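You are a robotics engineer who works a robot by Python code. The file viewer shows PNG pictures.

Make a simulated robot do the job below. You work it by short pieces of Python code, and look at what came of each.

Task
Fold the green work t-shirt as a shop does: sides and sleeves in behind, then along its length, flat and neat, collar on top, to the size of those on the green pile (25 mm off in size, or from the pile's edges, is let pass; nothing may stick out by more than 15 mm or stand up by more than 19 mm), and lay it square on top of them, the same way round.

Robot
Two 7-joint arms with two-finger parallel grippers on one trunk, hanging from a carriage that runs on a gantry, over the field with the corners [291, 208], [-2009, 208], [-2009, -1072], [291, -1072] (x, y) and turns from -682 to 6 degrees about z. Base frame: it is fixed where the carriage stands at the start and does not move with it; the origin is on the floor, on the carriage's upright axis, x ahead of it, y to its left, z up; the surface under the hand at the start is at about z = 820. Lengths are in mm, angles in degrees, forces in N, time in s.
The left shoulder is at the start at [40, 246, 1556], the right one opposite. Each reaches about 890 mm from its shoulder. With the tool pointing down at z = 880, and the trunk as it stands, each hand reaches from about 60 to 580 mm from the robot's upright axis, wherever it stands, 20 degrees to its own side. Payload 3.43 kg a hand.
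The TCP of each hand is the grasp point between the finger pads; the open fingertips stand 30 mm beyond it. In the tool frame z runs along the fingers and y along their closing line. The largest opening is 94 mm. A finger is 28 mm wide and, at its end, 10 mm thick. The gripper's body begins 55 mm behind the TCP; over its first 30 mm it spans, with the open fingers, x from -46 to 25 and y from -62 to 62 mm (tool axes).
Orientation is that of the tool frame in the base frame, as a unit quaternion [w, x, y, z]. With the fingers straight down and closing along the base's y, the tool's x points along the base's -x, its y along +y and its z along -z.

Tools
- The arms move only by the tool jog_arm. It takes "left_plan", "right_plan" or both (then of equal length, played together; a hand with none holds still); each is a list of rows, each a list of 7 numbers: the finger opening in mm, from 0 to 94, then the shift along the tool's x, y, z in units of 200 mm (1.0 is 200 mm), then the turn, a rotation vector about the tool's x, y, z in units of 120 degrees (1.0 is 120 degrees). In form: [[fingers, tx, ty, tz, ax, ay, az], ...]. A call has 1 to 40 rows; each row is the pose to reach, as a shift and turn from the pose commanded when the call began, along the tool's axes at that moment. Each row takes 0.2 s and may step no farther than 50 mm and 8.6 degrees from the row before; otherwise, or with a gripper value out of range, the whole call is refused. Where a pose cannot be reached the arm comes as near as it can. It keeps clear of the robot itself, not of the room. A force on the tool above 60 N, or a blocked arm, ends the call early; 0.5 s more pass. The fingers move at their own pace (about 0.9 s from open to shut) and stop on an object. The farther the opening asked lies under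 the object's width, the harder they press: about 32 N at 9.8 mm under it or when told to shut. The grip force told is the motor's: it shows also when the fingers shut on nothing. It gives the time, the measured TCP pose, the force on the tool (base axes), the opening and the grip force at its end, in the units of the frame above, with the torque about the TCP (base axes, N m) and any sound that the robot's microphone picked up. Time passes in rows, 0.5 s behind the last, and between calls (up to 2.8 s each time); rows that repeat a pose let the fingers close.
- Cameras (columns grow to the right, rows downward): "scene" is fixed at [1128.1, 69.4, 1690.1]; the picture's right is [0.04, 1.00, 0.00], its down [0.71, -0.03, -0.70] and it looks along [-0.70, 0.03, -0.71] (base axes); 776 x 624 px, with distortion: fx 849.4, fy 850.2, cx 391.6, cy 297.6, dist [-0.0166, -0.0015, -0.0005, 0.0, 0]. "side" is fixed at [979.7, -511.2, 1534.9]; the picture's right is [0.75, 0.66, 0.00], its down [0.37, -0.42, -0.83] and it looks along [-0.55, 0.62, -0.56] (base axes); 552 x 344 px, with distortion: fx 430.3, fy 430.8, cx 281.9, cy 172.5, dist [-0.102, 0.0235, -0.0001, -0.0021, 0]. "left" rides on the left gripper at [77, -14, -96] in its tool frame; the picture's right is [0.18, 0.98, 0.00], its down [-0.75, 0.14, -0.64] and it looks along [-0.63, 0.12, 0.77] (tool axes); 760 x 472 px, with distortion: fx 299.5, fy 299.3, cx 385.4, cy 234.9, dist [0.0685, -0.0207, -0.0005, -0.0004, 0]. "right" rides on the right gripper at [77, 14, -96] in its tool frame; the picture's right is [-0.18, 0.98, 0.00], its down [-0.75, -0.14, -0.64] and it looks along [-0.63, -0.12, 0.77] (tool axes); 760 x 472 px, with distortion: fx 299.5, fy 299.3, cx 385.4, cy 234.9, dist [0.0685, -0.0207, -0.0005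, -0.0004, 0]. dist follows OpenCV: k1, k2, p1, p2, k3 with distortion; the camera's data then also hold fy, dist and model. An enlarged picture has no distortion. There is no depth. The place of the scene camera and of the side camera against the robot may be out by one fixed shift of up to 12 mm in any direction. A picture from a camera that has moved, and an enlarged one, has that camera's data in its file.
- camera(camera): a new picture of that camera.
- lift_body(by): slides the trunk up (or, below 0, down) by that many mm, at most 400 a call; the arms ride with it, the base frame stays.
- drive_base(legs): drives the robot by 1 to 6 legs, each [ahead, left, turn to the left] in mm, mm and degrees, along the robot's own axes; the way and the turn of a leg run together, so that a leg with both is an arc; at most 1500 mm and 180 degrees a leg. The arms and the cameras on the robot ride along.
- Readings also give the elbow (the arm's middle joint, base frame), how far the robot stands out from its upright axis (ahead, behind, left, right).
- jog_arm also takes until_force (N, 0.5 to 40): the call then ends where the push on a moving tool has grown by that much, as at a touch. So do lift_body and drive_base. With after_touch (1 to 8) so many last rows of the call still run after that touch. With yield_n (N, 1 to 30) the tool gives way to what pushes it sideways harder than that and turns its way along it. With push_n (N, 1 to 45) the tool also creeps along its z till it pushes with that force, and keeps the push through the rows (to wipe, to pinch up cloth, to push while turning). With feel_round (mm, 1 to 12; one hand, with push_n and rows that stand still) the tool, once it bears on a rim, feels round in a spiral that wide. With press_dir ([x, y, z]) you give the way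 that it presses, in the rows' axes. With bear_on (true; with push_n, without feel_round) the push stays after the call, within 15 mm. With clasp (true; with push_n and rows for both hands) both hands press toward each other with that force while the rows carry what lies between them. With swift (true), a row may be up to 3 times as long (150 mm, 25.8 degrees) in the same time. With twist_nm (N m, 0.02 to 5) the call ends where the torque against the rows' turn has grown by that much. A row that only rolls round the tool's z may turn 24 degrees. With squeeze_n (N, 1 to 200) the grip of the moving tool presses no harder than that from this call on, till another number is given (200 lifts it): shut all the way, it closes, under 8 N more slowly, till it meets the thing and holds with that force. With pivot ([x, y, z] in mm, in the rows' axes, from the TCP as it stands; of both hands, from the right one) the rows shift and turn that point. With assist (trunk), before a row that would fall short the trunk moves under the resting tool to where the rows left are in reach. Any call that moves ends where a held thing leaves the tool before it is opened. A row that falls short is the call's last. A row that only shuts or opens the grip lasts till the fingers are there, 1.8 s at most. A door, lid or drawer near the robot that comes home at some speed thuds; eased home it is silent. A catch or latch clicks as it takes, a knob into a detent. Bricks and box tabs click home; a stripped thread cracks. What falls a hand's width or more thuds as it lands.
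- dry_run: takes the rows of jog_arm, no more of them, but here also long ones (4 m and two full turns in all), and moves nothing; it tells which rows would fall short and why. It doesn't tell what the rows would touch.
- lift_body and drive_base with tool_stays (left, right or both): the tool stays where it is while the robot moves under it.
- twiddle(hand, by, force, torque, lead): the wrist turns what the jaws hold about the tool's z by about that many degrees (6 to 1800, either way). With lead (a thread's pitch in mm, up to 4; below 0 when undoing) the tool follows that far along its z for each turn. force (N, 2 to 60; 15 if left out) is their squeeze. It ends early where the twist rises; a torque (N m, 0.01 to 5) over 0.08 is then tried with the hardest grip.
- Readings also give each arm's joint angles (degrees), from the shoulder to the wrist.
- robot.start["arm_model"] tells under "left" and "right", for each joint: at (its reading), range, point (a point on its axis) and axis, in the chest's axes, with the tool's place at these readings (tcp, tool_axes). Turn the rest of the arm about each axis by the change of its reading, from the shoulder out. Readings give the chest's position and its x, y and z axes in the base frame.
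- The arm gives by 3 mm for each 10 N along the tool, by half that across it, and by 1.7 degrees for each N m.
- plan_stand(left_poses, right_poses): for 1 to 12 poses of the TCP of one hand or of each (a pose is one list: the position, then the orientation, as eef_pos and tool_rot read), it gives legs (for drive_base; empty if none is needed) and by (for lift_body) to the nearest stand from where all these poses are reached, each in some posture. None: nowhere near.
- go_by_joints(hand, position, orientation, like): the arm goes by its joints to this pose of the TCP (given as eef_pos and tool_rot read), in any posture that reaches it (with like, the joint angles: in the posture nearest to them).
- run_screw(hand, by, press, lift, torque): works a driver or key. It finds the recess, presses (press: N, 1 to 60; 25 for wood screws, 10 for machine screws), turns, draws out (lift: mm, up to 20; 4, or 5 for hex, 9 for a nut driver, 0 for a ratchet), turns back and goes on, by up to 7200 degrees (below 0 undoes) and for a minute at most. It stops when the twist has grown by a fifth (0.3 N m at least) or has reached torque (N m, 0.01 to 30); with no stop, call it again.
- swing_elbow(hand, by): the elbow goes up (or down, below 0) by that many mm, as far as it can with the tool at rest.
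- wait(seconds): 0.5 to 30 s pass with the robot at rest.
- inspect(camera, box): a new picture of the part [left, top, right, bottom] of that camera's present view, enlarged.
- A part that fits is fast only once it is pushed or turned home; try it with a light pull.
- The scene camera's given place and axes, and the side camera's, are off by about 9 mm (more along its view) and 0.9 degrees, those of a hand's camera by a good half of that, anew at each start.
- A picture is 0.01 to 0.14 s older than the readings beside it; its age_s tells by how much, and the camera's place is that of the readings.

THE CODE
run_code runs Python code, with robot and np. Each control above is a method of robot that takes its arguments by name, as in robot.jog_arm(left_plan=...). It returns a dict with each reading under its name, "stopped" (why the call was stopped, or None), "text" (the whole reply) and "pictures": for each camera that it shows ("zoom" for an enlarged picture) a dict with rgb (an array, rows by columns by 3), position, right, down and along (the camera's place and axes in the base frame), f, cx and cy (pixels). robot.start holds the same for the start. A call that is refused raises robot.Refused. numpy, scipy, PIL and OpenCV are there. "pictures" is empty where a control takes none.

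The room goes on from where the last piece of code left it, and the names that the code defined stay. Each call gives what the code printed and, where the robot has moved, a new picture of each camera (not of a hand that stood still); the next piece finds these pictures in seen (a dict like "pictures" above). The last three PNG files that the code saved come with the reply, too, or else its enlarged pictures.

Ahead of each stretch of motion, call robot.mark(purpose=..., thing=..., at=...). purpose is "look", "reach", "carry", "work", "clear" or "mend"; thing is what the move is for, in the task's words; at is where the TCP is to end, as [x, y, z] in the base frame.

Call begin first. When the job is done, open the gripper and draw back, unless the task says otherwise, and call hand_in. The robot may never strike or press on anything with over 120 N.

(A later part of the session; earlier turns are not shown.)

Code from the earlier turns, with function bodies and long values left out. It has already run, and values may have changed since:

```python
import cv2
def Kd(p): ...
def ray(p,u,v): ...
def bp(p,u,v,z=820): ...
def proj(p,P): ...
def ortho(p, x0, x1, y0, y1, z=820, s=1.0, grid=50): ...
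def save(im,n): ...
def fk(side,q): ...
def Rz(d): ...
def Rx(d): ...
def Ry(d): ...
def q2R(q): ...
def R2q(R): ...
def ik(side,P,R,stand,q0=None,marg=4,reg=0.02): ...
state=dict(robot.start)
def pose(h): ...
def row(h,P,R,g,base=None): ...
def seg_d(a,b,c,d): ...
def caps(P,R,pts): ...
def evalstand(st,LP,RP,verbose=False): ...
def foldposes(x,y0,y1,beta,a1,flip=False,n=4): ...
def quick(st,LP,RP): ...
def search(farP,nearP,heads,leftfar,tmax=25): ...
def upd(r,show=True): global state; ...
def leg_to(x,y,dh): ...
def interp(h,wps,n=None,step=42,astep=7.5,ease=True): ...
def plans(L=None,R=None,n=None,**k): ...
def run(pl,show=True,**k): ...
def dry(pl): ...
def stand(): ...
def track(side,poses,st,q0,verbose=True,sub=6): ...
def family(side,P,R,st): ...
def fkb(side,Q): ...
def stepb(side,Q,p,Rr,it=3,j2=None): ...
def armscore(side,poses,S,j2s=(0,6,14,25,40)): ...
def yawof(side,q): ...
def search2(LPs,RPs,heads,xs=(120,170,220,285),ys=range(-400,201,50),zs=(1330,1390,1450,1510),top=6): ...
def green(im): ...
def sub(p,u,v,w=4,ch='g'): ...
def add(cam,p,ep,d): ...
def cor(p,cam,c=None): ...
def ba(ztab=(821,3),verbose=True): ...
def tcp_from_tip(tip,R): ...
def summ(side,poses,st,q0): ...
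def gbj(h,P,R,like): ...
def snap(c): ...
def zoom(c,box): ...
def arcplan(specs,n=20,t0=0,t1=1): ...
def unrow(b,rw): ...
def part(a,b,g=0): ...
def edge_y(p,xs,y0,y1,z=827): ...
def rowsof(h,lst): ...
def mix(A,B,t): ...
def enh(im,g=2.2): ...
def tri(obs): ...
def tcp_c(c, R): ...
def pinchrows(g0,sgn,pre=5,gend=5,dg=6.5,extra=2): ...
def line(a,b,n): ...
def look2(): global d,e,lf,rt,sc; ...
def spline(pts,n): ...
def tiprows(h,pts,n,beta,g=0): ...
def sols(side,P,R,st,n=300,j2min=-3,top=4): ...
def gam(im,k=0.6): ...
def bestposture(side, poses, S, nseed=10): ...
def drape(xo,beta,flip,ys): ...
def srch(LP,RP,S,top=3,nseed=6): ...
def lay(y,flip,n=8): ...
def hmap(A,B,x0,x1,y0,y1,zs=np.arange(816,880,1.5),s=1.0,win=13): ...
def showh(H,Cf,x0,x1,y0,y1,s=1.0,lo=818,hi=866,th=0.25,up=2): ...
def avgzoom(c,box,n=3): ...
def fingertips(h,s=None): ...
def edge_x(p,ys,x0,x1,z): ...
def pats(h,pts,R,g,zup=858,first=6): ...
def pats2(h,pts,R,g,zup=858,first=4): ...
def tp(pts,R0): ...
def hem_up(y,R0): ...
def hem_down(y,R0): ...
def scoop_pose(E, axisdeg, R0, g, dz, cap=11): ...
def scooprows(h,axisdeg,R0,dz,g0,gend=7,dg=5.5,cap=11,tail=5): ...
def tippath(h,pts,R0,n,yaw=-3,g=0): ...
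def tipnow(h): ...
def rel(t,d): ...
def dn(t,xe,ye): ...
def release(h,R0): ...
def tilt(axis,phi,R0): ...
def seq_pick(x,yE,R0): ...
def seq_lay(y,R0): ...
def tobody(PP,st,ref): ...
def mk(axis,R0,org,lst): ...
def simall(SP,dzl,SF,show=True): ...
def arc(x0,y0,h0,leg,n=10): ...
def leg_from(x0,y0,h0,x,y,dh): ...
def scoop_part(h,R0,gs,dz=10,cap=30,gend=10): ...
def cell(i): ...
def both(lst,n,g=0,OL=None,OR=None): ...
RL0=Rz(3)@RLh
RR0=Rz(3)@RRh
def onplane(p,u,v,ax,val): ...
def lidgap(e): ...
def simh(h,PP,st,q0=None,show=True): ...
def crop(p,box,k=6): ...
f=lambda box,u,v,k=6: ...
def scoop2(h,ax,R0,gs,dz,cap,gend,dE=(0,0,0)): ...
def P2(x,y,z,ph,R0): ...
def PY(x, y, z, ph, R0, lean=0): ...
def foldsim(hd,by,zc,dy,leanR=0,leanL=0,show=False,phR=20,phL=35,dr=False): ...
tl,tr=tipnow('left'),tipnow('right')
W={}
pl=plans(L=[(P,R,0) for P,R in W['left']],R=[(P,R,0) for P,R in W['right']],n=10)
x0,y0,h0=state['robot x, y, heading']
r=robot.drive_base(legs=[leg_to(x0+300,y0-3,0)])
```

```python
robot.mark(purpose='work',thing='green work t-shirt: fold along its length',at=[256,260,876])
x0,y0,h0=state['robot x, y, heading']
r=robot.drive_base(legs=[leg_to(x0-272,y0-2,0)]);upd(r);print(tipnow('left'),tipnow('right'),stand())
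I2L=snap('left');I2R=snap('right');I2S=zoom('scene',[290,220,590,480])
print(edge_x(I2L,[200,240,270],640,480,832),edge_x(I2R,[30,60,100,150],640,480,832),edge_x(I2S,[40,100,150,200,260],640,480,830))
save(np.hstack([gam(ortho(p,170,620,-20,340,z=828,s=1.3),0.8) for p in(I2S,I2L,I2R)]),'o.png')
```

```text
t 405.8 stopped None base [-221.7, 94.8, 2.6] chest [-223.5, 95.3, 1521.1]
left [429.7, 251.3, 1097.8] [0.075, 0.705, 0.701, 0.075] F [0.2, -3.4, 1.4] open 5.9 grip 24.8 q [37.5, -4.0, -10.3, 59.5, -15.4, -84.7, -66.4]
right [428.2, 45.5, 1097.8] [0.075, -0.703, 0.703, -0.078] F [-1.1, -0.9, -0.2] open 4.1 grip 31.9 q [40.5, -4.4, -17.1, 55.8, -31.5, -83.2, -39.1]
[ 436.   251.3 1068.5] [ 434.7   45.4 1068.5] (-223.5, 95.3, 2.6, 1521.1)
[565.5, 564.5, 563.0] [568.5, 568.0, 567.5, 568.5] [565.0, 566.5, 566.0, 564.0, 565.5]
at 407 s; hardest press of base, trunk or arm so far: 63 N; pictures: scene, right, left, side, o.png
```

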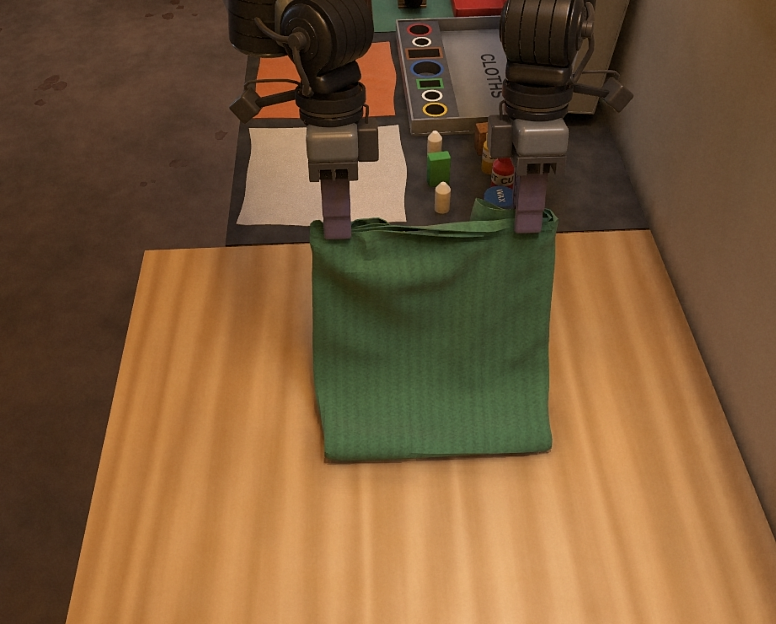

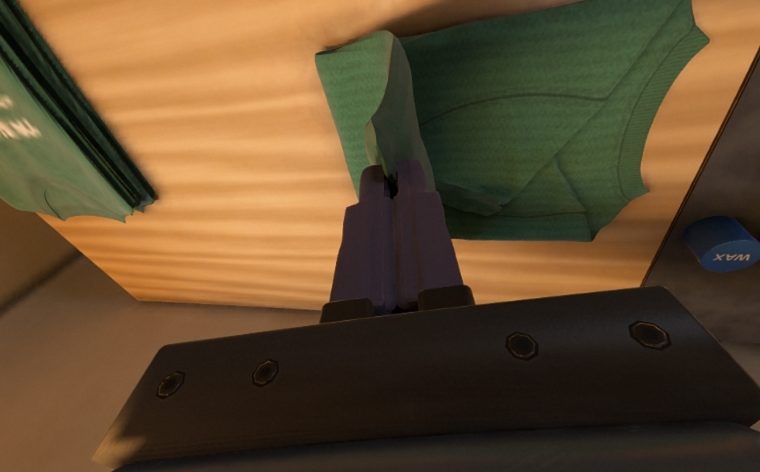

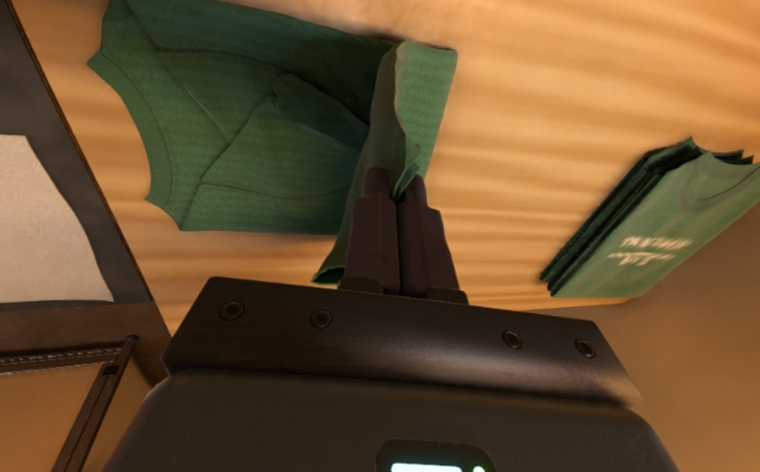

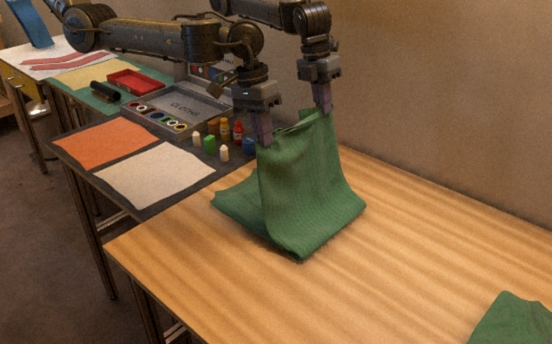

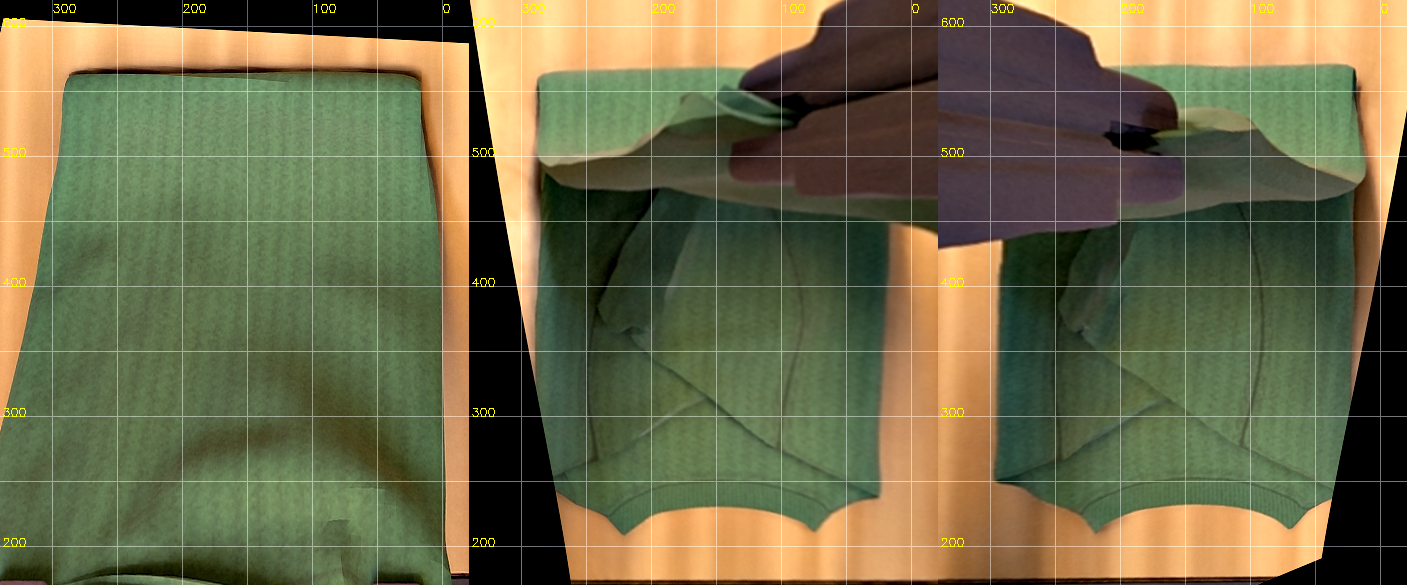

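```python
W={}
for h,y,R0,xe in(('left',251.5,RL0,274),('right',45.5,RR0,269)):
    W[h]=[P2(xe+104,y+3,1000,-17,R0),P2(xe+42,y+6,915,-23,R0),P2(xe+13,y+8,870,-27,R0),P2(xe,y+8,848,-28,R0)]
Q=simh('left',W['left'],stand());E=[Rz(stand()[2])@fk('left',q)[2][3]+[stand()[0],stand()[1],stand()[3]] for q in Q]
pl=plans(L=[(P,R,0) for P,R in W['left']],R=[(P,R,0) for P,R in W['right']],n=14)
if dry(pl) and min(map(lidgap,E))>80 and max(e[1] for e in E)<425:
    r=run(pl);print(state['left_elbow'],lidgap(np.array(state['left_elbow'])))
    I3S=zoom('scene',[290,220,590,480]);print(edge_x(I3S,[40,100,150,200,260],640,480,830))
    save(gam(ortho(I3S,170,620,-20,340,z=838,s=1.8),0.8),'o.png');save(gam(zoom('side',[200,140,330,230])['rgb']),'b.png')
    save(np.vstack([gam(zoom('left',[150,20,660,260])['rgb'],0.7),gam(zoom('right',[90,20,670,280])['rgb'],0.7)]),'a.png')
```

```text
left [ 23.   1. -16.  72. -14. -77. -63.] err 0 elbow [ -35.  346. 1221.] lid 155
left [ 11.   8. -26.  75.  -6. -61. -61.] err 0 elbow [-102.  379. 1196.] lid 101
left [  7.  10. -31.  73.   1. -50. -61.] err 0 elbow [-127.  391. 1191.] lid 93
left [  6.  10. -33.  70.   3. -46. -61.] err 0 elbow [-133.  390. 1190.] lid 92
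dry: every row is in reach
t 410.2 stopped None base [-222.2, 94.8, 2.6] chest [-223.8, 95.3, 1521.1]
left [259.8, 259.1, 874.4] [0.174, 0.686, 0.686, 0.17] F [1.7, -3.0, 1.9] open 5.9 grip 24.2 q [6.5, 10.8, -33.1, 70.5, 2.8, -45.8, -59.7]
right [254.8, 53.5, 874.5] [-0.171, 0.686, -0.686, 0.172] F [-1.0, -0.4, 1.9] open 4.1 grip 32.3 q [20.2, 12.9, -63.3, 66.2, 3.1, -52.3, -26.2]
["left joints allow a turn about the tool's z of: [230.0, -70.0]", "right joints allow a turn about the tool's z of: [110.0, -250.0]", 'hardest press of base, trunk or arm so far: 63 N', 'stops so far: 5']
[-133.0, 392.0, 1190.0] 91.39474820797966
[563.0, 565.0, 565.0, 562.5, 561.5]
at 410 s; hardest press of base, trunk or arm so far: 63 N; pictures: scene, right, left, side, o.png, b.png, a.png
```

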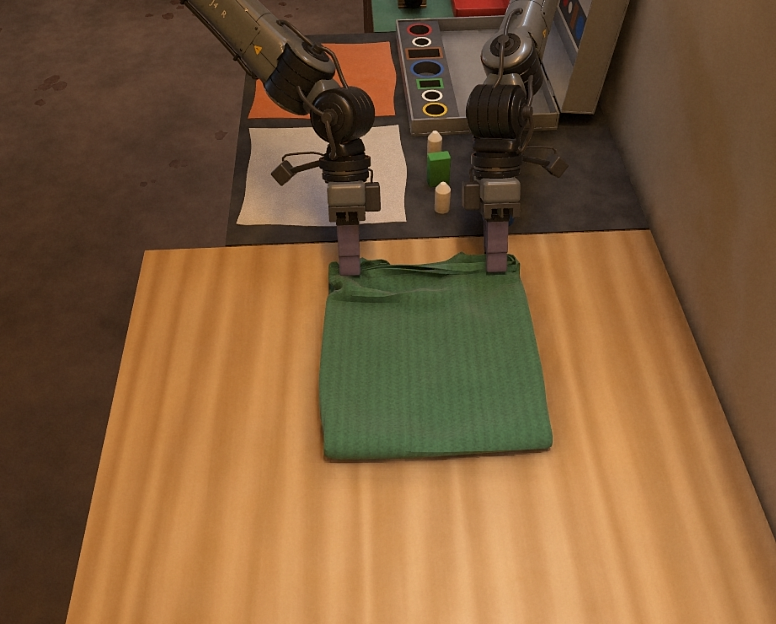

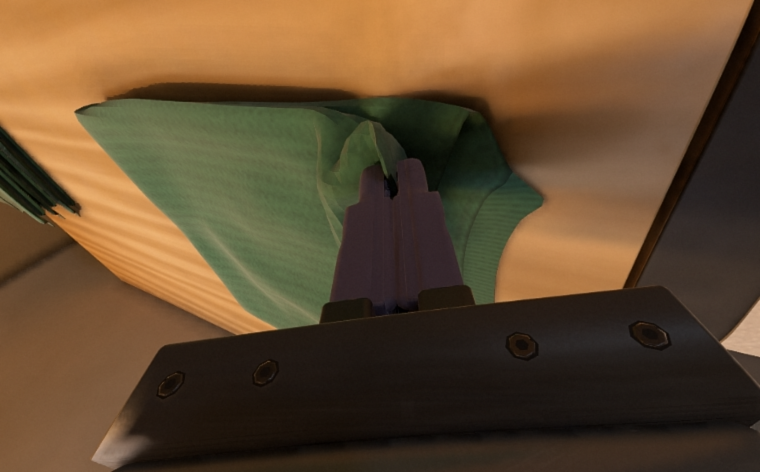

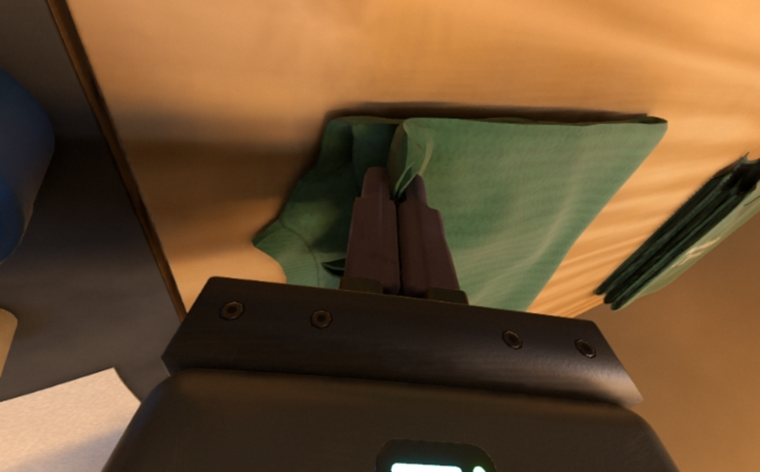

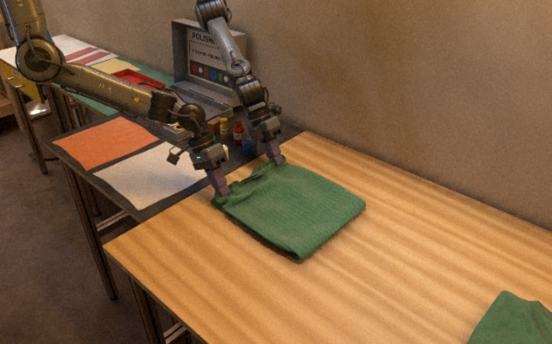

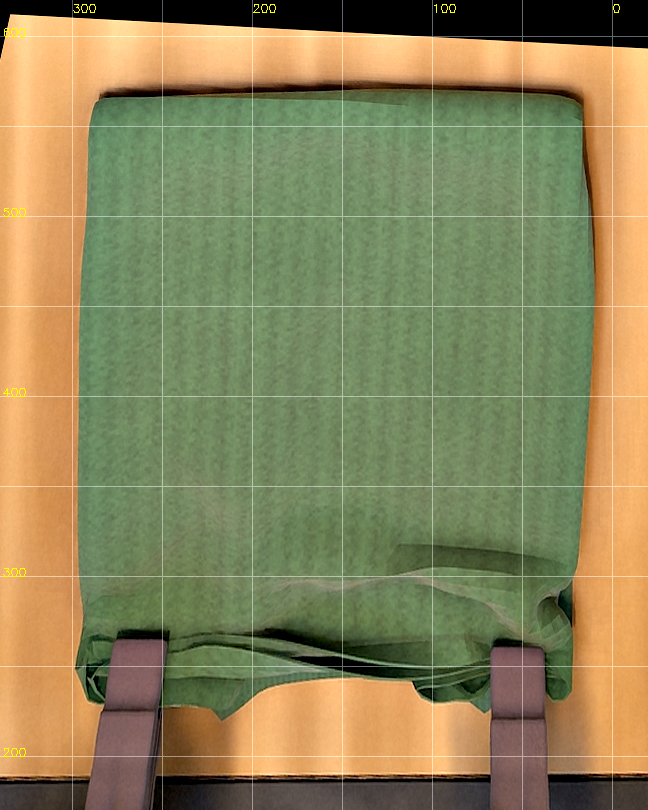

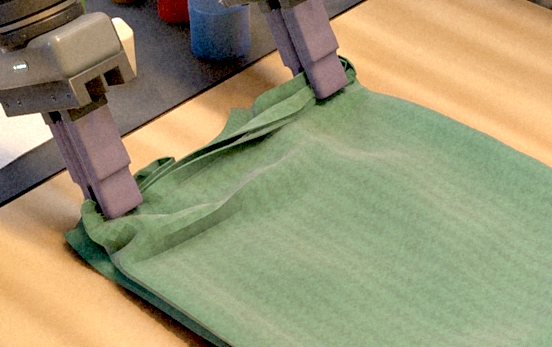

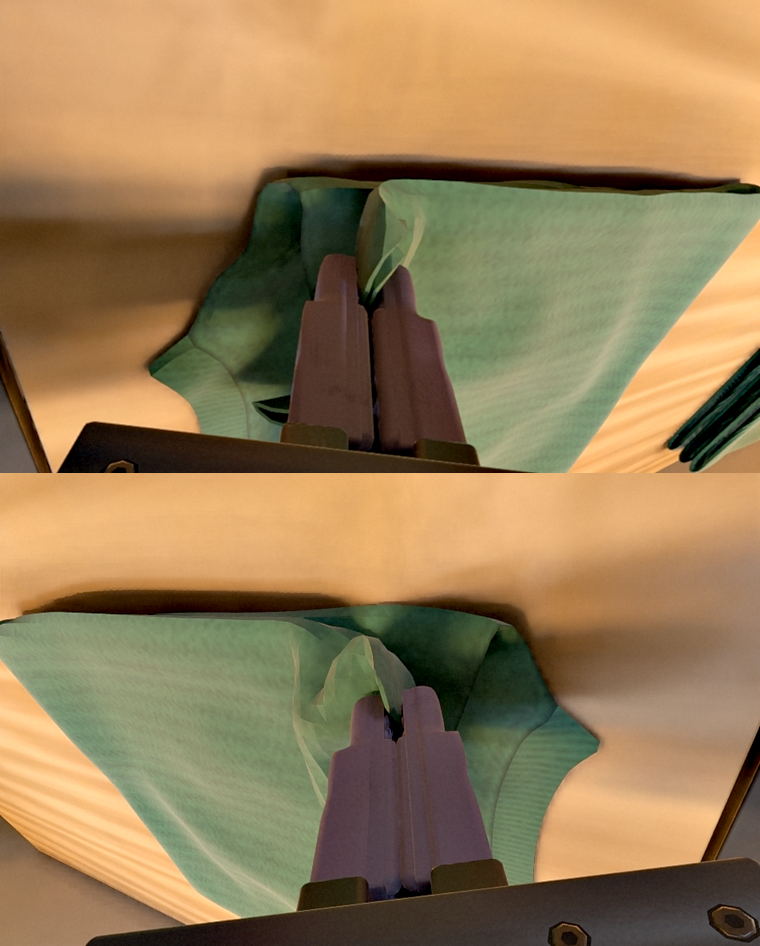

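```python
def rel_seq(h,R0,pull):
    t=tipnow(h);out=[]
    for dx,z,a_,g in [(-pull*.5,856,-28,0),(-pull,849,-29,0),(-pull,847,-29,20),(-pull,846,-29,20),(-pull,845,-28,20),(-pull-6,844,-26,20),(-pull-16,843,-23,20),(-pull-28,841,-19,20),(-pull-40,840,-14,20),(-pull-50,840,-10,20),(-pull-58,846,-6,20),(-pull-58,868,-3,20),(-pull-45,895,0,20)]:
        if pull<3 and z==856:z=849
        out.append((*P2(t[0]+dx,t[1],z,a_,R0),g))
    return out
Ls=rel_seq('left',RL0,2);Rs=rel_seq('right',RR0,10)
Q=simh('left',[(P,R) for P,R,g in Ls],stand(),show=False);E=[Rz(stand()[2])@fk('left',q)[2][3]+[stand()[0],stand()[1],stand()[3]] for q in Q];print(min(map(lidgap,E)),max(e[1] for e in E))
pl=dict(left_plan=rowsof('left',Ls),right_plan=rowsof('right',Rs))
if dry(pl) and min(map(lidgap,E))>78:
    robot.mark(purpose='clear',thing='green work t-shirt hem',at=[227,259,925])
    r=run(pl);print(state['left_elbow'],lidgap(np.array(state['left_elbow'])))
    I4S=zoom('scene',[290,220,590,480]);I4L=snap('left');I4R=snap('right');I4D=zoom('side',[200,140,380,270])
    save(gam(ortho(I4S,170,620,-20,340,z=838,s=1.8),0.8),'o.png');save(gam(I4D['rgb']),'b.png')
    save(np.hstack([gam(ortho(I4L,190,350,130,310,z=832,s=3.4,grid=10),0.7),gam(ortho(I4R,190,350,0,180,z=832,s=3.4,grid=10),0.7)]),'a.png')
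```

```text
90.6487178747006 394.3348650355749
dry: every row is in reach
t 414.0 stopped None base [-222.2, 94.8, 2.6] chest [-223.9, 95.3, 1521.0]
left [226.6, 259.0, 924.9] [-0.004, 0.707, 0.707, 0.001] F [0.1, -3.2, 1.1] open 20.0 grip 0.2 q [8.8, 0.8, -13.3, 74.6, -19.6, -82.8, -60.0]
right [214.6, 53.7, 926.0] [-0.001, 0.708, -0.707, 0.001] F [-1.5, -1.7, -0.2] open 20.2 grip 0.0 q [12.8, 0.4, -24.9, 70.9, -36.4, -80.5, -27.3]
["left joints allow a turn about the tool's z of: [240.0, -130.0]", "right joints allow a turn about the tool's z of: [140.0, -250.0]", 'hardest press of base, trunk or arm so far: 63 N', 'stops so far: 5']
[-113.0, 344.0, 1191.0] 116.27553482998907
at 414 s; hardest press of base, trunk or arm so far: 63 N; pictures: scene, right, left, side, o.png, b.png, a.png
```

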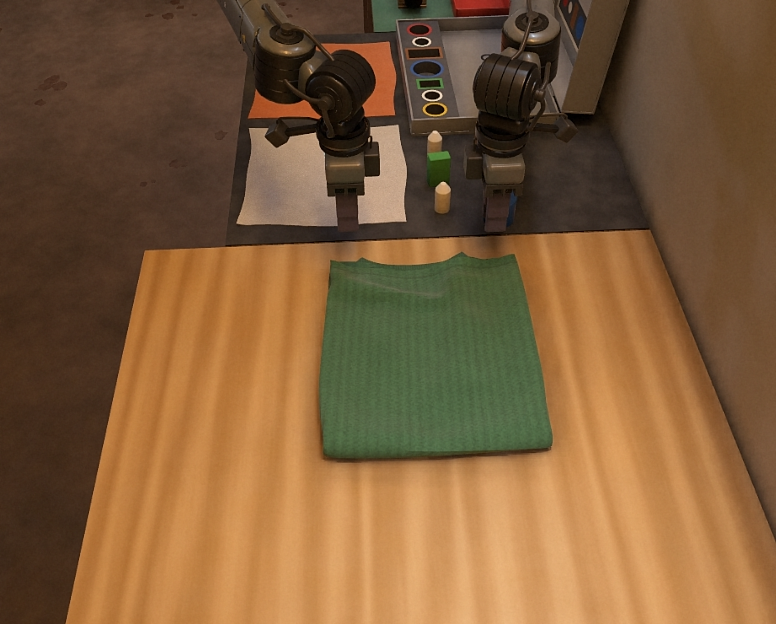

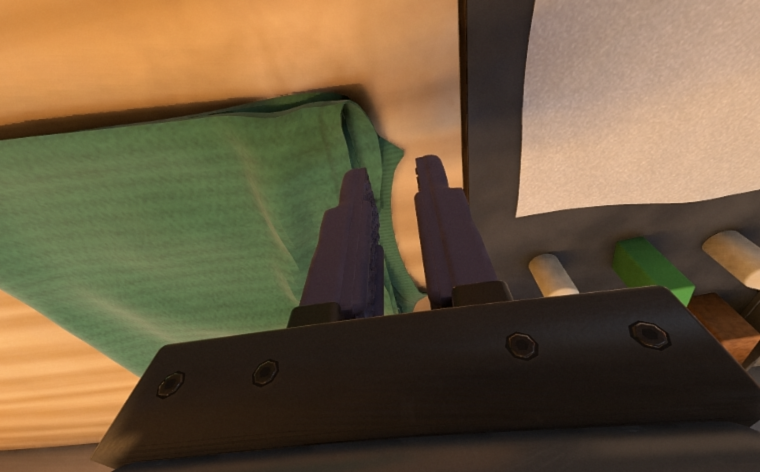

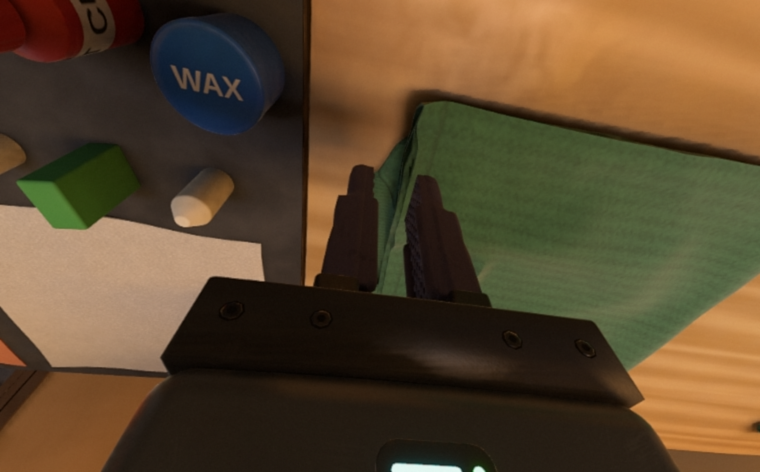

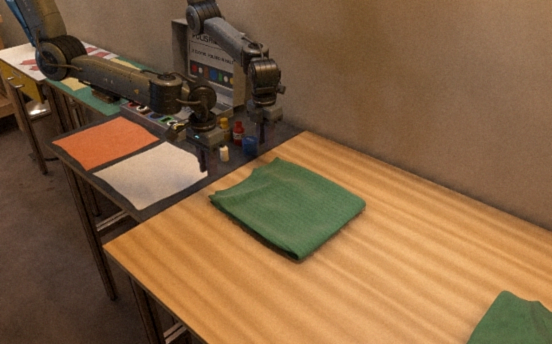

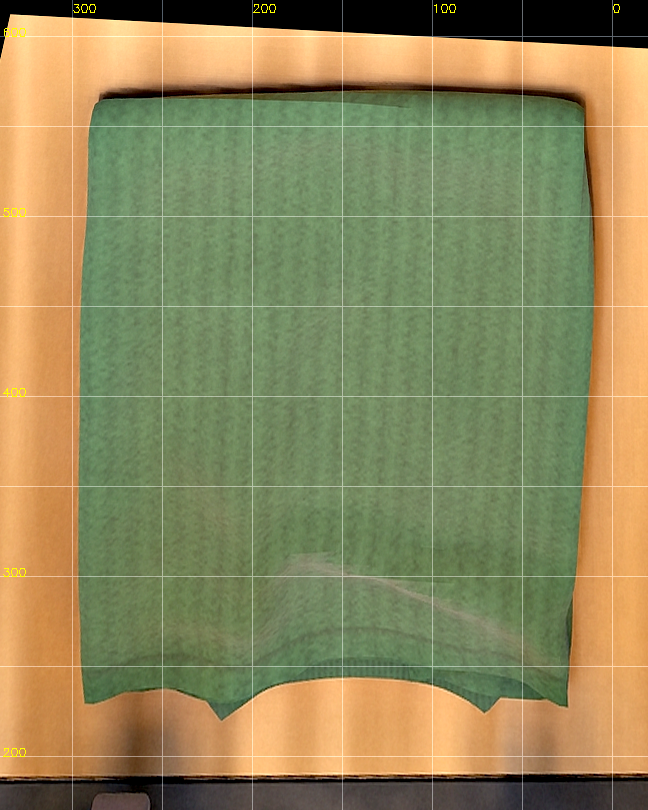

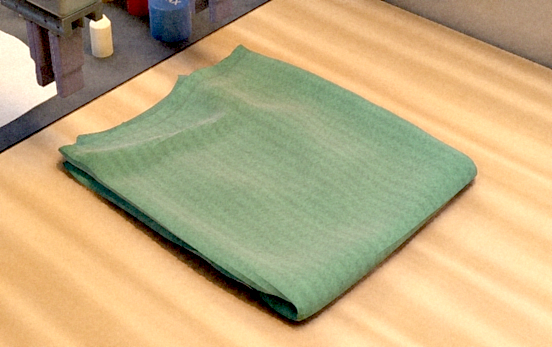

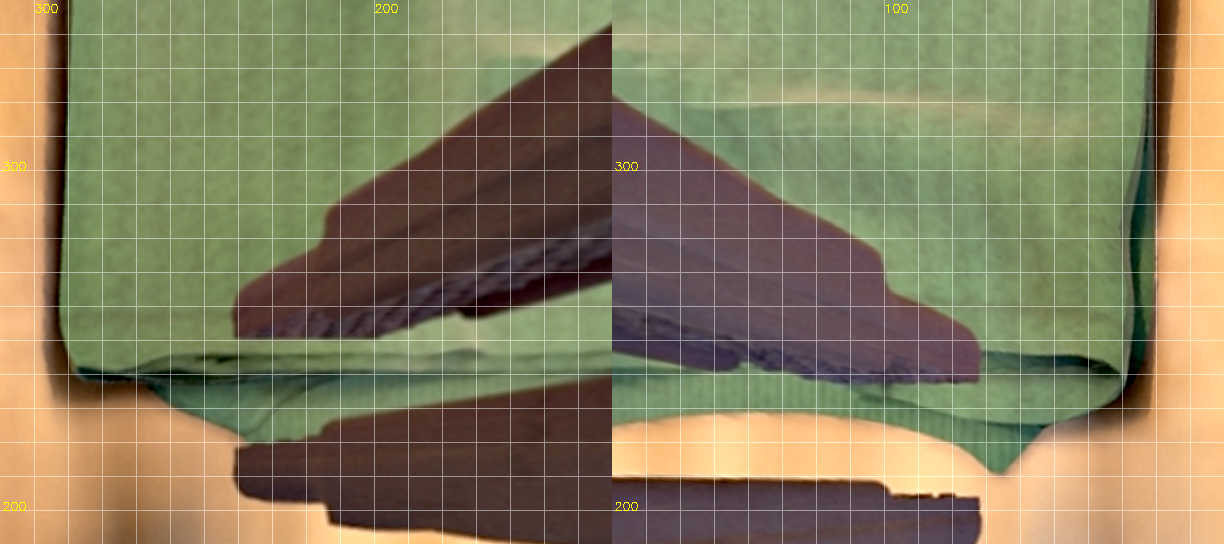

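```python
def toolR(h,al,th,be,ga):
    e=Rz(al)@[0,-1.,0];m=Rz(al)@[-1.,0,0];z=np.array([0,0,1.]);t,b_,g=np.radians([th,be,ga])
    n=-np.cos(t)*m-np.sin(t)*z;p=np.sin(t)*m-np.cos(t)*z
    d0=np.cos(b_)*n+np.sin(b_)*e;b=np.cos(b_)*e-np.sin(b_)*n;d=np.cos(g)*d0+np.sin(g)*p
    x=b if h=='right' else -b
    return np.stack([x,np.cross(d,x),d],1)
PC=np.array([1077.,35]);EU=Rz(-3)@[1.,0,0];EV=Rz(-3)@[0,1.,0]
def pile(u,v,z): return np.array([*PC,z])+EU*u+EV*v
UF,UN=68,-104
def laypose(h,v,z,th,be,ga,du=0):
    R=toolR(h,87,th,be,ga);return tcp_from_tip(pile((UF if h=='right' else UN)+du,v,z),R),R
def shoulder(h,st): return Rz(st[2])@[40,246 if h=='left' else -246,0]+[st[0],st[1],st[3]]
def wrist(P,R): return P-R[:,2]*190
LAY=[(-180,1178),(-130,1152),(-70,1115),(-30,1080),(20,1035),(60,990),(102,935),(123,892)]
def layseq(h,be,th0,ga_end,th_end=180):
    out=[]
    for k,(v,z) in enumerate(LAY):
        t=k/(len(LAY)-1);out.append(laypose(h,v,z,th0+(th_end-th0)*t,be,ga_end*t))
    return out
for bF,bN,gF,gN in((35,45,-50,-25),(35,55,-50,-20),(40,55,-45,-20)):
  for hd in(25,32,40):
    PF=layseq('right',bF,80,gF);PN=layseq('left',bN,125,gN);res=[]
    for ks in((0,1,2,3),(3,4,5,6,7)):
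        best=min((max(max(np.linalg.norm(wrist(*PF[k])-shoulder('right',(289,by,hd,zc))),np.linalg.norm(wrist(*PN[k])-shoulder('left',(289,by,hd,zc)))) for k in ks),by,zc) for by in range(-300,209,20) for zc in range(1080,1600,20))
        res.append((round(best[0]),)+best[1:])
    print(bF,bN,gF,gN,hd,res)
print([wrist(*p).round(0) for p in PF],[wrist(*p).round(0) for p in PN])
```

```text
35 45 -50 -25 25 [(651, -20, 1260), (706, 200, 1080)]
35 45 -50 -25 32 [(649, -80, 1300), (693, 180, 1160)]
35 45 -50 -25 40 [(667, -140, 1240), (695, 100, 1100)]
35 55 -50 -20 25 [(643, 0, 1260), (706, 200, 1080)]
35 55 -50 -20 32 [(638, -60, 1260), (684, 180, 1080)]
35 55 -50 -20 40 [(643, -140, 1240), (679, 120, 1100)]
40 55 -45 -20 25 [(638, -20, 1260), (691, 200, 1080)]
40 55 -45 -20 32 [(634, -80, 1260), (677, 180, 1140)]
40 55 -45 -20 40 [(641, -140, 1240), (675, 100, 1100)]
[array([ 993., -170., 1344.]), array([ 997., -103., 1321.]), array([1004.,  -25., 1286.]), array([1011.,   34., 1253.]), array([1021.,  104., 1208.]), array([1032.,  167., 1161.]), array([1045.,  233., 1100.]), array([1058.,  279., 1048.])] [array([ 788.,  -58., 1281.]), array([ 791.,   -2., 1252.]), array([ 795.,   63., 1211.]), array([ 798.,  109., 1173.]), array([ 803.,  165., 1124.]), array([ 807.,  212., 1075.]), array([ 812.,  262., 1016.]), array([817., 291., 967.])]
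at 414 s; hardest press of base, trunk or arm so far: 63 N; pictures: none, as the robot has not moved
```

```python
BF,BN=40,55
EF=np.array([271,88,830.]);EN=np.array([262,258,830.])
def armpts(h,q,st):
    t,Rt,pts=fk(h,q);B=Rz(st[2]);c=np.array([st[0],st[1],st[3]]);pts=pts@B.T+c;t=B@t+c;Rt=B@Rt
    return t,Rt,pts
def armgap(qL,qR,st):
    cs=[]
    for h,q in(('left',qL),('right',qR)):
        t,Rt,p=armpts(h,q,st);cam=t+Rt@[77,0,-96]
        cs.append([(p[1],p[3],58),(p[3],p[4],50),(p[4],p[5],55),(p[5],t-Rt[:,2]*70,52),(t-Rt[:,2]*70+Rt[:,1]*50,t-Rt[:,2]*70-Rt[:,1]*50,28),(t-Rt[:,2]*55,t+Rt[:,2]*25,20),(cam,cam,22)])
    return min(seg_d(a,b,c,d)-r1-r2 for a,b,r1 in cs[0] for c,d,r2 in cs[1])
def simboth(segs,show=True,dr=True):
    s0=stand();PP={h:sum([tobody(W[h],st,s0) for st,W in segs],[]) for h in('left','right')};sts=sum([[st]*len(W['left']) for st,W in segs],[])
    Q={h:np.array(track(h,PP[h],s0,state[h+'_joint angles'],False,5)) for h in PP}
    for k,st in enumerate(sts):
        e=[np.linalg.norm(armpts(h,Q[h][k],s0)[0]-PP[h][k][0]) for h in PP];pl_=armpts('left',Q['left'][k],st)[2];pr_=armpts('right',Q['right'][k],st)[2]
        if show:print(k,Q['left'][k].round(0).astype(int),Q['right'][k].round(0).astype(int),'err',np.round(e).astype(int),'gap',round(armgap(Q['left'][k],Q['right'][k],st)),'elL',pl_[3].round(0).astype(int),'lid',round(lidgap(pl_[3])),'ymax',round(pl_[:,1].max()),'elRz',round(pr_[3,2]))
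    if dr:dry({h+'_plan':[row(h,P,R,20) for P,R in PP[h]] for h in PP})
    return Q
def hangpose(h,c,z,al,th,ga):
    # c: plan position of the middle between the two grips
    dn=Rz(al+1)@((EF-EN)/2)*(1 if h=='right' else -1);R=toolR(h,al,th,BF if h=='right' else BN,ga)
    return tcp_from_tip([c[0]+dn[0],c[1]+dn[1],z],R),R
C0=((EF+EN)/2)[:2]
def pick(c=C0): return {h:[hangpose(h,c-[22,-22],860,-1,0,82),hangpose(h,c-[22,-22],826,-1,0,80),hangpose(h,c,828,-1,0,64)] for h in('left','right')}
def lifts(): return {h:[hangpose(h,C0+d,z,al,th,ga) for d,z,al,th,ga in[((8,-5),880,-1,22,48),((35,-25),960,-1,48,28),((70,-60),1060,2,72,10),((95,-90),1150,6,88,0)]] for h in('left','right')}
def lays(ks,thF=80,thN=125,gF=-45,gN=-20,dz=0):
    A={'right':layseq('right',BF,thF,gF),'left':layseq('left',BN,thN,gN)}
    return {h:[(A[h][k][0]+[0,0,dz],A[h][k][1]) for k in ks] for h in A}
Sp=(-260,160,0,1521);S1=(289,-150,35,1371);S2=(289,150,35,1130)
Q=simboth([(Sp,pick()),(Sp,lifts()),(S1,lays([0,1,2,3])),(S2,lays([3,4,5,6,7]))])
```

```text
0 [ 20   6 -22  56 -38 -61 -91] [ 25  -5 -35  48  -7 -68  -8] err [0 0] gap 52 elL [ -74  428 1214] lid 115 ymax 428 elRz 1226
1 [ 22   5 -25  48 -33 -53 -95] [ 28  -8 -39  35  -4 -60  -8] err [0 0] gap 53 elL [ -66  425 1218] lid 122 ymax 425 elRz 1239
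2 [ 20   6 -20  46 -34 -35 -99] [ 30  -8 -56  31  10 -56  -4] err [0 0] gap 55 elL [ -74  430 1215] lid 116 ymax 430 elRz 1241
3 [ 31   5  -6  32 -56 -39 -90] [ 36 -10 -55  30   6 -72 -10] err [0 0] gap 57 elL [ -18  430 1248] lid 169 ymax 438 elRz 1264
4 [ 47   4  13   8 -63 -46 -84] [ 43 -10 -54  32  -2 -88 -20] err [0 0] gap 55 elL [  47  436 1312] lid 259 ymax 457 elRz 1292
5 [ 43  -1  18  30 -81 -50 -40] [  47   -4  -49   45  -14 -102  -33] err [0 0] gap 50 elL [  33  413 1294] lid 236 ymax 446 elRz 1307
6 [ 43   6  -9  53 -83 -25   5] [  51   -1  -41   52  -23 -111  -47] err [0 0] gap 50 elL [  34  436 1296] lid 238 ymax 436 elRz 1328
7 [ 55 -22 -51  61 -30 -38  83] [ 46  24  11  78 -63 -84 -96] err [0 0] gap 49 elL [ 479  101 1210] lid 674 ymax 101 elRz 1181
8 [ 52 -18 -47  61 -33 -34  84] [ 51  27  -7  71 -55 -82 -98] err [0 0] gap 61 elL [ 466  122 1192] lid 650 ymax 122 elRz 1201
9 [ 50 -14 -42  57 -36 -26  85] [  59   24  -26   58  -45  -78 -104] err [0 0] gap 61 elL [ 454  143 1181] lid 629 ymax 143 elRz 1233
10 [ 50 -13 -38  49 -38 -19  85] [  67   17  -39   39  -36  -73 -113] err [0 0] gap 62 elL [ 452  152 1181] lid 623 ymax 156 elRz 1265
11 [ 97 -22 -88  65 -23 -15 165] [  65   24   28   73  -69 -114 -140] err [51  0] gap -3 elL [ 516  419 1165] lid 624 ymax 419 elRz 1027
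12 [ 91 -22 -88  59 -23 -13 165] [  63   24   15   68  -69 -112 -135] err [21  0] gap -5 elL [ 518  420 1136] lid 623 ymax 420 elRz 1016
13 [ 86 -22 -89  53 -22  -8 165] [  64   26    0   59  -67 -108 -132] err [0 0] gap 3 elL [ 517  420 1110] lid 622 ymax 420 elRz 1023
14 [ 79 -17 -91  53 -17  -3 164] [  68   26  -21   46  -58 -100 -133] err [0 0] gap 27 elL [ 508  446 1070] lid 613 ymax 446 elRz 1043
15 [ 74 -16 -91  49 -14   4 163] [  75   20  -39   29  -44  -93 -143] err [0 0] gap 36 elL [ 500  448 1040] lid 605 ymax 448 elRz 1067
dry: left hand would fall short: row 12, 13, 14 (row 12: joint 2 at its end (1 is at the shoulder); short by 103.0 mm and 0.0 degrees; another posture of the arm reaches the last pose; with assist the robot looks for a place from which the rows are in reach)
at 414 s; hardest press of base, trunk or arm so far: 63 N; pictures: scene, side
```

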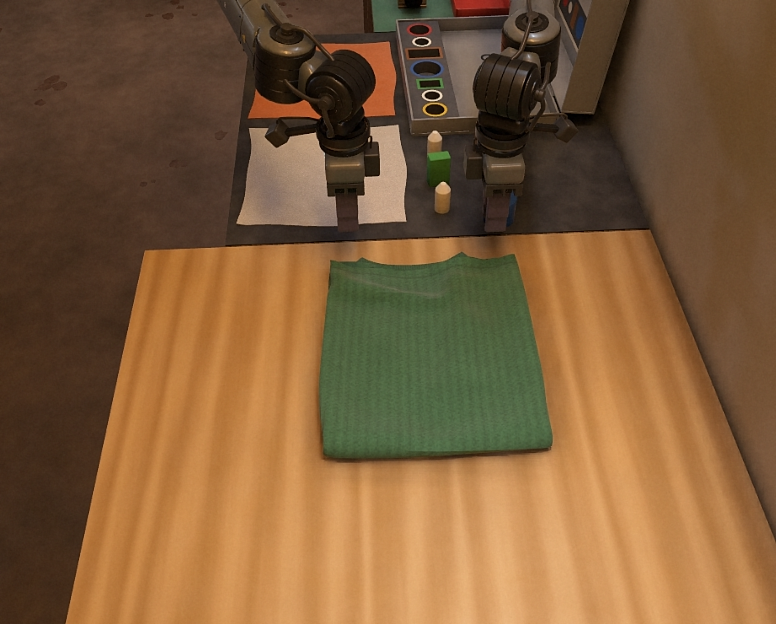

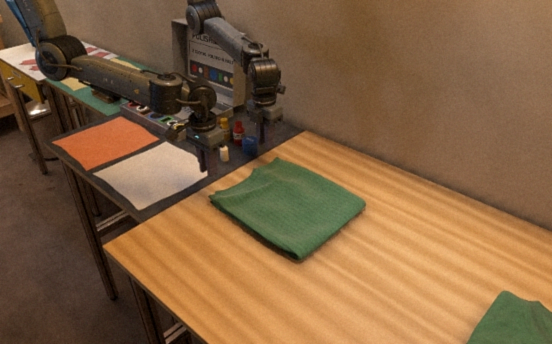

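```python
THF=[72,80,92,104,122,142,163,180];GAF=[0,0,-4,-9,-17,-27,-38,-45]
THN=[140,150,160,168,174,178,180,180];GAN=[0,0,-2,-5,-9,-13,-17,-20]
def lays(ks,tw=0,dz=0,bn=None):
    bn=BN if bn is None else bn
    return {'right':[laypose('right',LAY[k][0],LAY[k][1]+dz,THF[k],BF+tw*k/7,GAF[k]) for k in ks],'left':[laypose('left',LAY[k][0]+8,LAY[k][1]+dz,THN[k],bn,GAN[k]) for k in ks]}
def evalstage(st,W,q0):
    Q={h:np.array(track(h,W[h],st,q0[h],False,2)) for h in W};e=0
    for h in W:e=max(e,max(np.linalg.norm(armpts(h,q,st)[0]-P) for q,(P,R) in zip(Q[h],W[h])))
    g=min(armgap(a,b,st) for a,b in zip(Q['left'],Q['right']))
    return round(e),round(g),round(Q['left'][:,1].min()),round(min(Q['left'][:,3].min(),Q['right'][:,3].min())),round(np.abs(Q['right'][:,5]).max()),round(max(np.abs(Q['right'][:,4]).max(),np.abs(Q['left'][:,4]).max())),round(max(np.abs(Q['left'][:,6]).max(),np.abs(Q['right'][:,6]).max()))
q0={'left':np.array([55,0,-75,65,-20,-15,130.]),'right':np.array([60,24,0,65,-55,-95,-120.])}
for bn in(45,55):
 for hd in(18,24,30):
  for by,zc in((120,1200),(160,1200),(205,1200),(160,1130),(205,1130)):
    print(bn,hd,by,zc,evalstage((289,by,hd,zc),lays([3,4,5,6,7],tw=8,bn=bn),q0))
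```

```text
45 18 120 1200 (28, 17, -4, 10, 83, 52, 171)
45 18 160 1200 (18, 21, -10, 10, 83, 55, 171)
45 18 205 1200 (8, 27, -17, 10, 82, 58, 171)
45 18 160 1130 (12, 21, -11, 10, 90, 58, 171)
45 18 205 1130 (2, 28, -18, 10, 90, 61, 171)
45 24 120 1200 (14, 23, -13, 10, 89, 58, 171)
45 24 160 1200 (4, 29, -18, 10, 89, 61, 171)
45 24 205 1200 (3, 34, -22, 24, 88, 65, 165)
45 24 160 1130 (0, 31, -19, 17, 97, 62, 165)
45 24 205 1130 (2, 13, -22, 30, 97, 65, 171)
45 30 120 1200 (0, 32, -21, 13, 94, 62, 169)
45 30 160 1200 (10, 33, -22, 28, 94, 65, 165)
45 30 205 1200 (38, 29, -22, 30, 94, 69, 163)
45 30 160 1130 (8, 16, -22, 33, 103, 64, 171)
45 30 205 1130 (36, 16, -22, 42, 103, 66, 171)
55 18 120 1200 (28, 20, -5, 10, 83, 52, 171)
55 18 160 1200 (18, 24, -11, 10, 83, 55, 171)
55 18 205 1200 (8, 29, -17, 10, 82, 58, 171)
55 18 160 1130 (12, 23, -12, 10, 90, 58, 171)
55 18 205 1130 (2, 8, -18, 10, 90, 61, 171)
55 24 120 1200 (14, 26, -13, 10, 89, 58, 171)
55 24 160 1200 (4, 27, -18, 10, 89, 61, 171)
55 24 205 1200 (5, 12, -22, 24, 88, 65, 164)
55 24 160 1130 (0, 6, -19, 17, 97, 62, 165)
55 24 205 1130 (4, -11, -22, 30, 97, 65, 171)
55 30 120 1200 (0, 24, -20, 13, 94, 62, 169)
55 30 160 1200 (8, 10, -22, 28, 94, 65, 163)
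55 30 205 1200 (39, 11, -22, 39, 94, 69, 162)
55 30 160 1130 (7, -7, -22, 33, 103, 64, 171)
55 30 205 1130 (38, -1, -22, 42, 103, 66, 171)
at 414 s; hardest press of base, trunk or arm so far: 63 N; pictures: none, as the robot has not moved
```

```python
UF,UN=58,-104;BF,BN=42,50
def scan(ks,hd,bys,zcs,q0,tw=6,top=3):
    res=[]
    for by in bys:
        for zc in zcs:
            r_=evalstage((289,by,hd,zc),lays(ks,tw=tw),q0)
            sc=min(-r_[0]*5,0)+min(r_[1]-15,(r_[2]+23)*2.5,(r_[3]-15)*1.0,(112-r_[4])*2,(84-r_[5])*2)
            res.append((round(sc),by,zc,r_))
    res.sort(reverse=True);return res[:top]
q0={'left':np.array([55,0,-65,65,20,-15,90.]),'right':np.array([60,24,0,65,-45,-85,-120.])}
for hd in(20,26):
    print(hd,'A',scan([0,1,2],hd,(-160,-100,-40),(1300,1380),q0))
    print(hd,'B',scan([2,3,4,5],hd,(20,70,120),(1200,1280),q0))
    print(hd,'C',scan([5,6,7],hd,(170,205),(1110,1170),q0))
    print(hd,'A2',scan([0,1,2,3,4],hd,(-80,-30,20),(1260,1340),q0))
    print(hd,'C2',scan([4,5,6,7],hd,(140,170,205),(1130,1190),q0))
```

```text
20 A [(33, -100, 1380, (0, 48, -3, 57, 74, 42, 115)), (33, -100, 1300, (0, 48, -5, 58, 84, 47, 118)), (32, -160, 1300, (0, 48, 3, 47, 81, 44, 123))]
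20 B [(27, 70, 1200, (0, 42, -12, 44, 91, 51, 134)), (26, 70, 1280, (0, 42, -10, 41, 81, 48, 134)), (16, 20, 1200, (0, 42, -5, 31, 89, 47, 137))]
20 C [(11, 205, 1110, (0, 32, -15, 26, 91, 57, 158)), (7, 205, 1170, (0, 38, -13, 22, 85, 53, 160)), (0, 170, 1110, (0, 23, -10, 15, 90, 54, 170))]
20 A2 [(21, -30, 1340, (0, 43, -12, 36, 81, 53, 127)), (20, -30, 1260, (0, 41, -15, 42, 91, 53, 125)), (12, 20, 1340, (0, 40, -18, 49, 82, 58, 126))]
20 C2 [(8, 205, 1130, (0, 35, -20, 25, 91, 59, 158)), (4, 205, 1190, (0, 36, -18, 19, 84, 55, 163)), (-4, 170, 1130, (0, 26, -15, 11, 91, 56, 171))]
26 A [(33, -160, 1380, (0, 48, -3, 56, 76, 39, 113)), (33, -160, 1300, (0, 48, -4, 58, 86, 44, 119)), (32, -100, 1380, (0, 48, -10, 60, 77, 47, 113))]
26 B [(27, 20, 1280, (0, 42, -11, 42, 85, 48, 131)), (25, 20, 1200, (0, 42, -13, 45, 95, 50, 131)), (15, 70, 1280, (0, 42, -17, 51, 86, 52, 130))]
26 C [(15, 170, 1110, (0, 37, -17, 33, 97, 60, 151)), (14, 170, 1170, (0, 42, -16, 29, 90, 56, 152)), (8, 205, 1170, (0, 42, -20, 38, 90, 59, 148))]
26 A2 [(21, -80, 1340, (0, 43, -12, 36, 84, 51, 123)), (18, -80, 1260, (0, 43, -16, 42, 94, 51, 122)), (8, -30, 1340, (0, 42, -20, 49, 86, 56, 122))]
26 C2 [(8, 170, 1190, (0, 42, -20, 27, 89, 58, 153)), (8, 140, 1130, (0, 37, -18, 23, 97, 57, 157)), (2, 205, 1190, (0, 42, -22, 36, 89, 61, 149))]
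at 414 s; hardest press of base, trunk or arm so far: 63 N; pictures: none, as the robot has not moved
```

```python
pS=snap('scene');pD=snap('side');pL=snap('left');pR=snap('right')
from PIL import Image
Image.fromarray(np.hstack([pL['rgb'],pR['rgb']])).save('a.png')
Image.fromarray(pS['rgb']).save('b.png')
Image.fromarray(cv2.resize(pD['rgb'],None,fx=2,fy=2)).save('c.png')
print(stand())
```

```text
(-223.9, 95.3, 2.6, 1521.0)
at 414 s; hardest press of base, trunk or arm so far: 63 N; pictures: a.png, b.png, c.png
```

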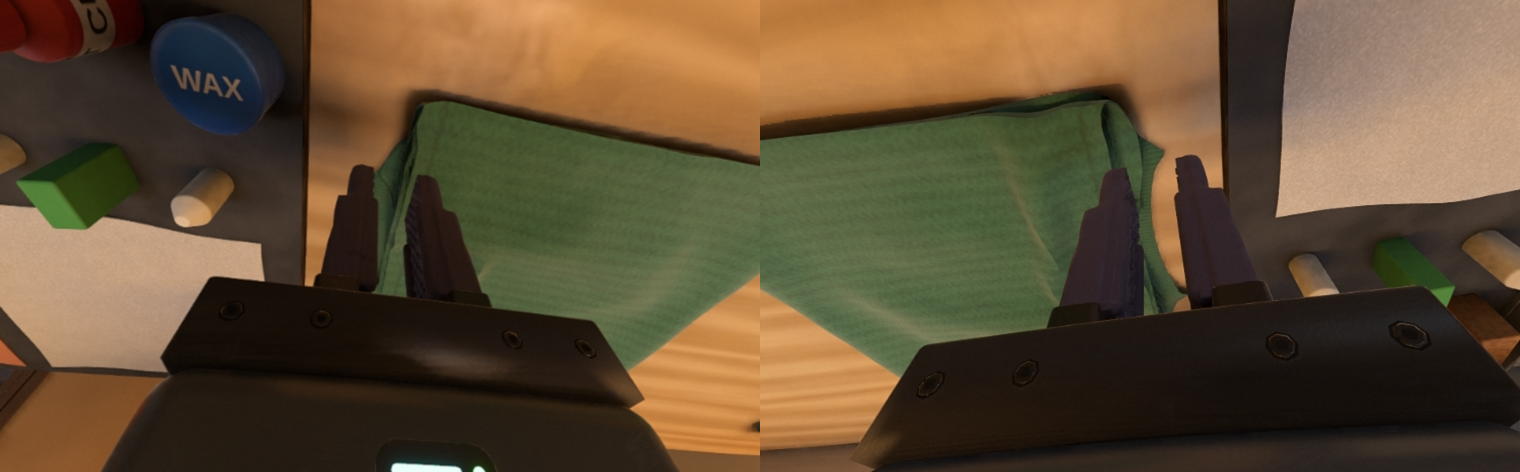

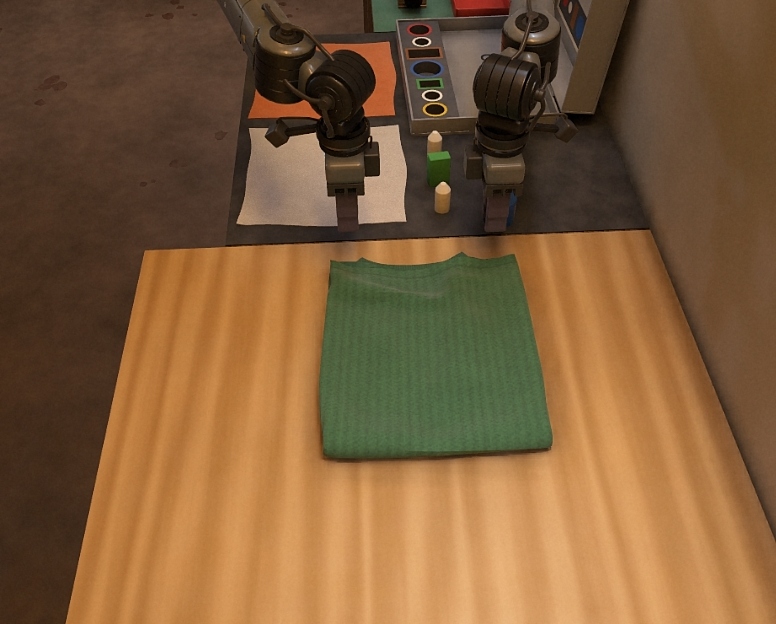

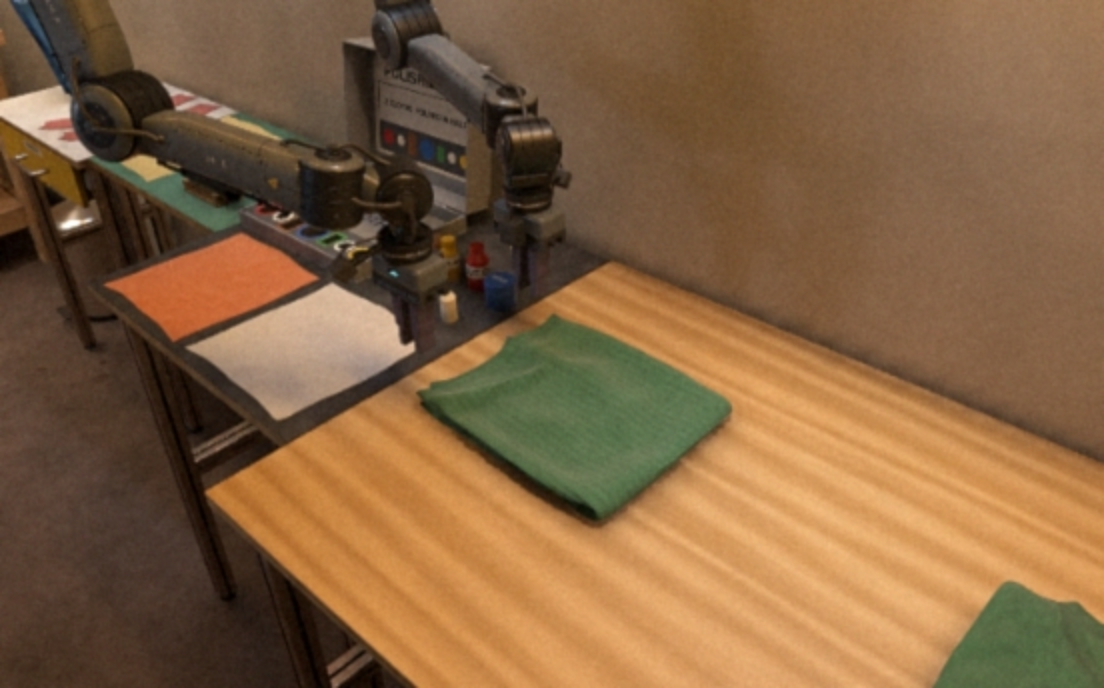

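```python
hits=[]
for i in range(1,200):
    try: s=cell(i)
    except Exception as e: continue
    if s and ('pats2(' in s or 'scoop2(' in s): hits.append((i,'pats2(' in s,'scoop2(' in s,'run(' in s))
print(hits)
```

```text
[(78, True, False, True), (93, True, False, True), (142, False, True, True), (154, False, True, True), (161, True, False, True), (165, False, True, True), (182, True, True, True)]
at 414 s; hardest press of base, trunk or arm so far: 63 N; pictures: none, as the robot has not moved
```

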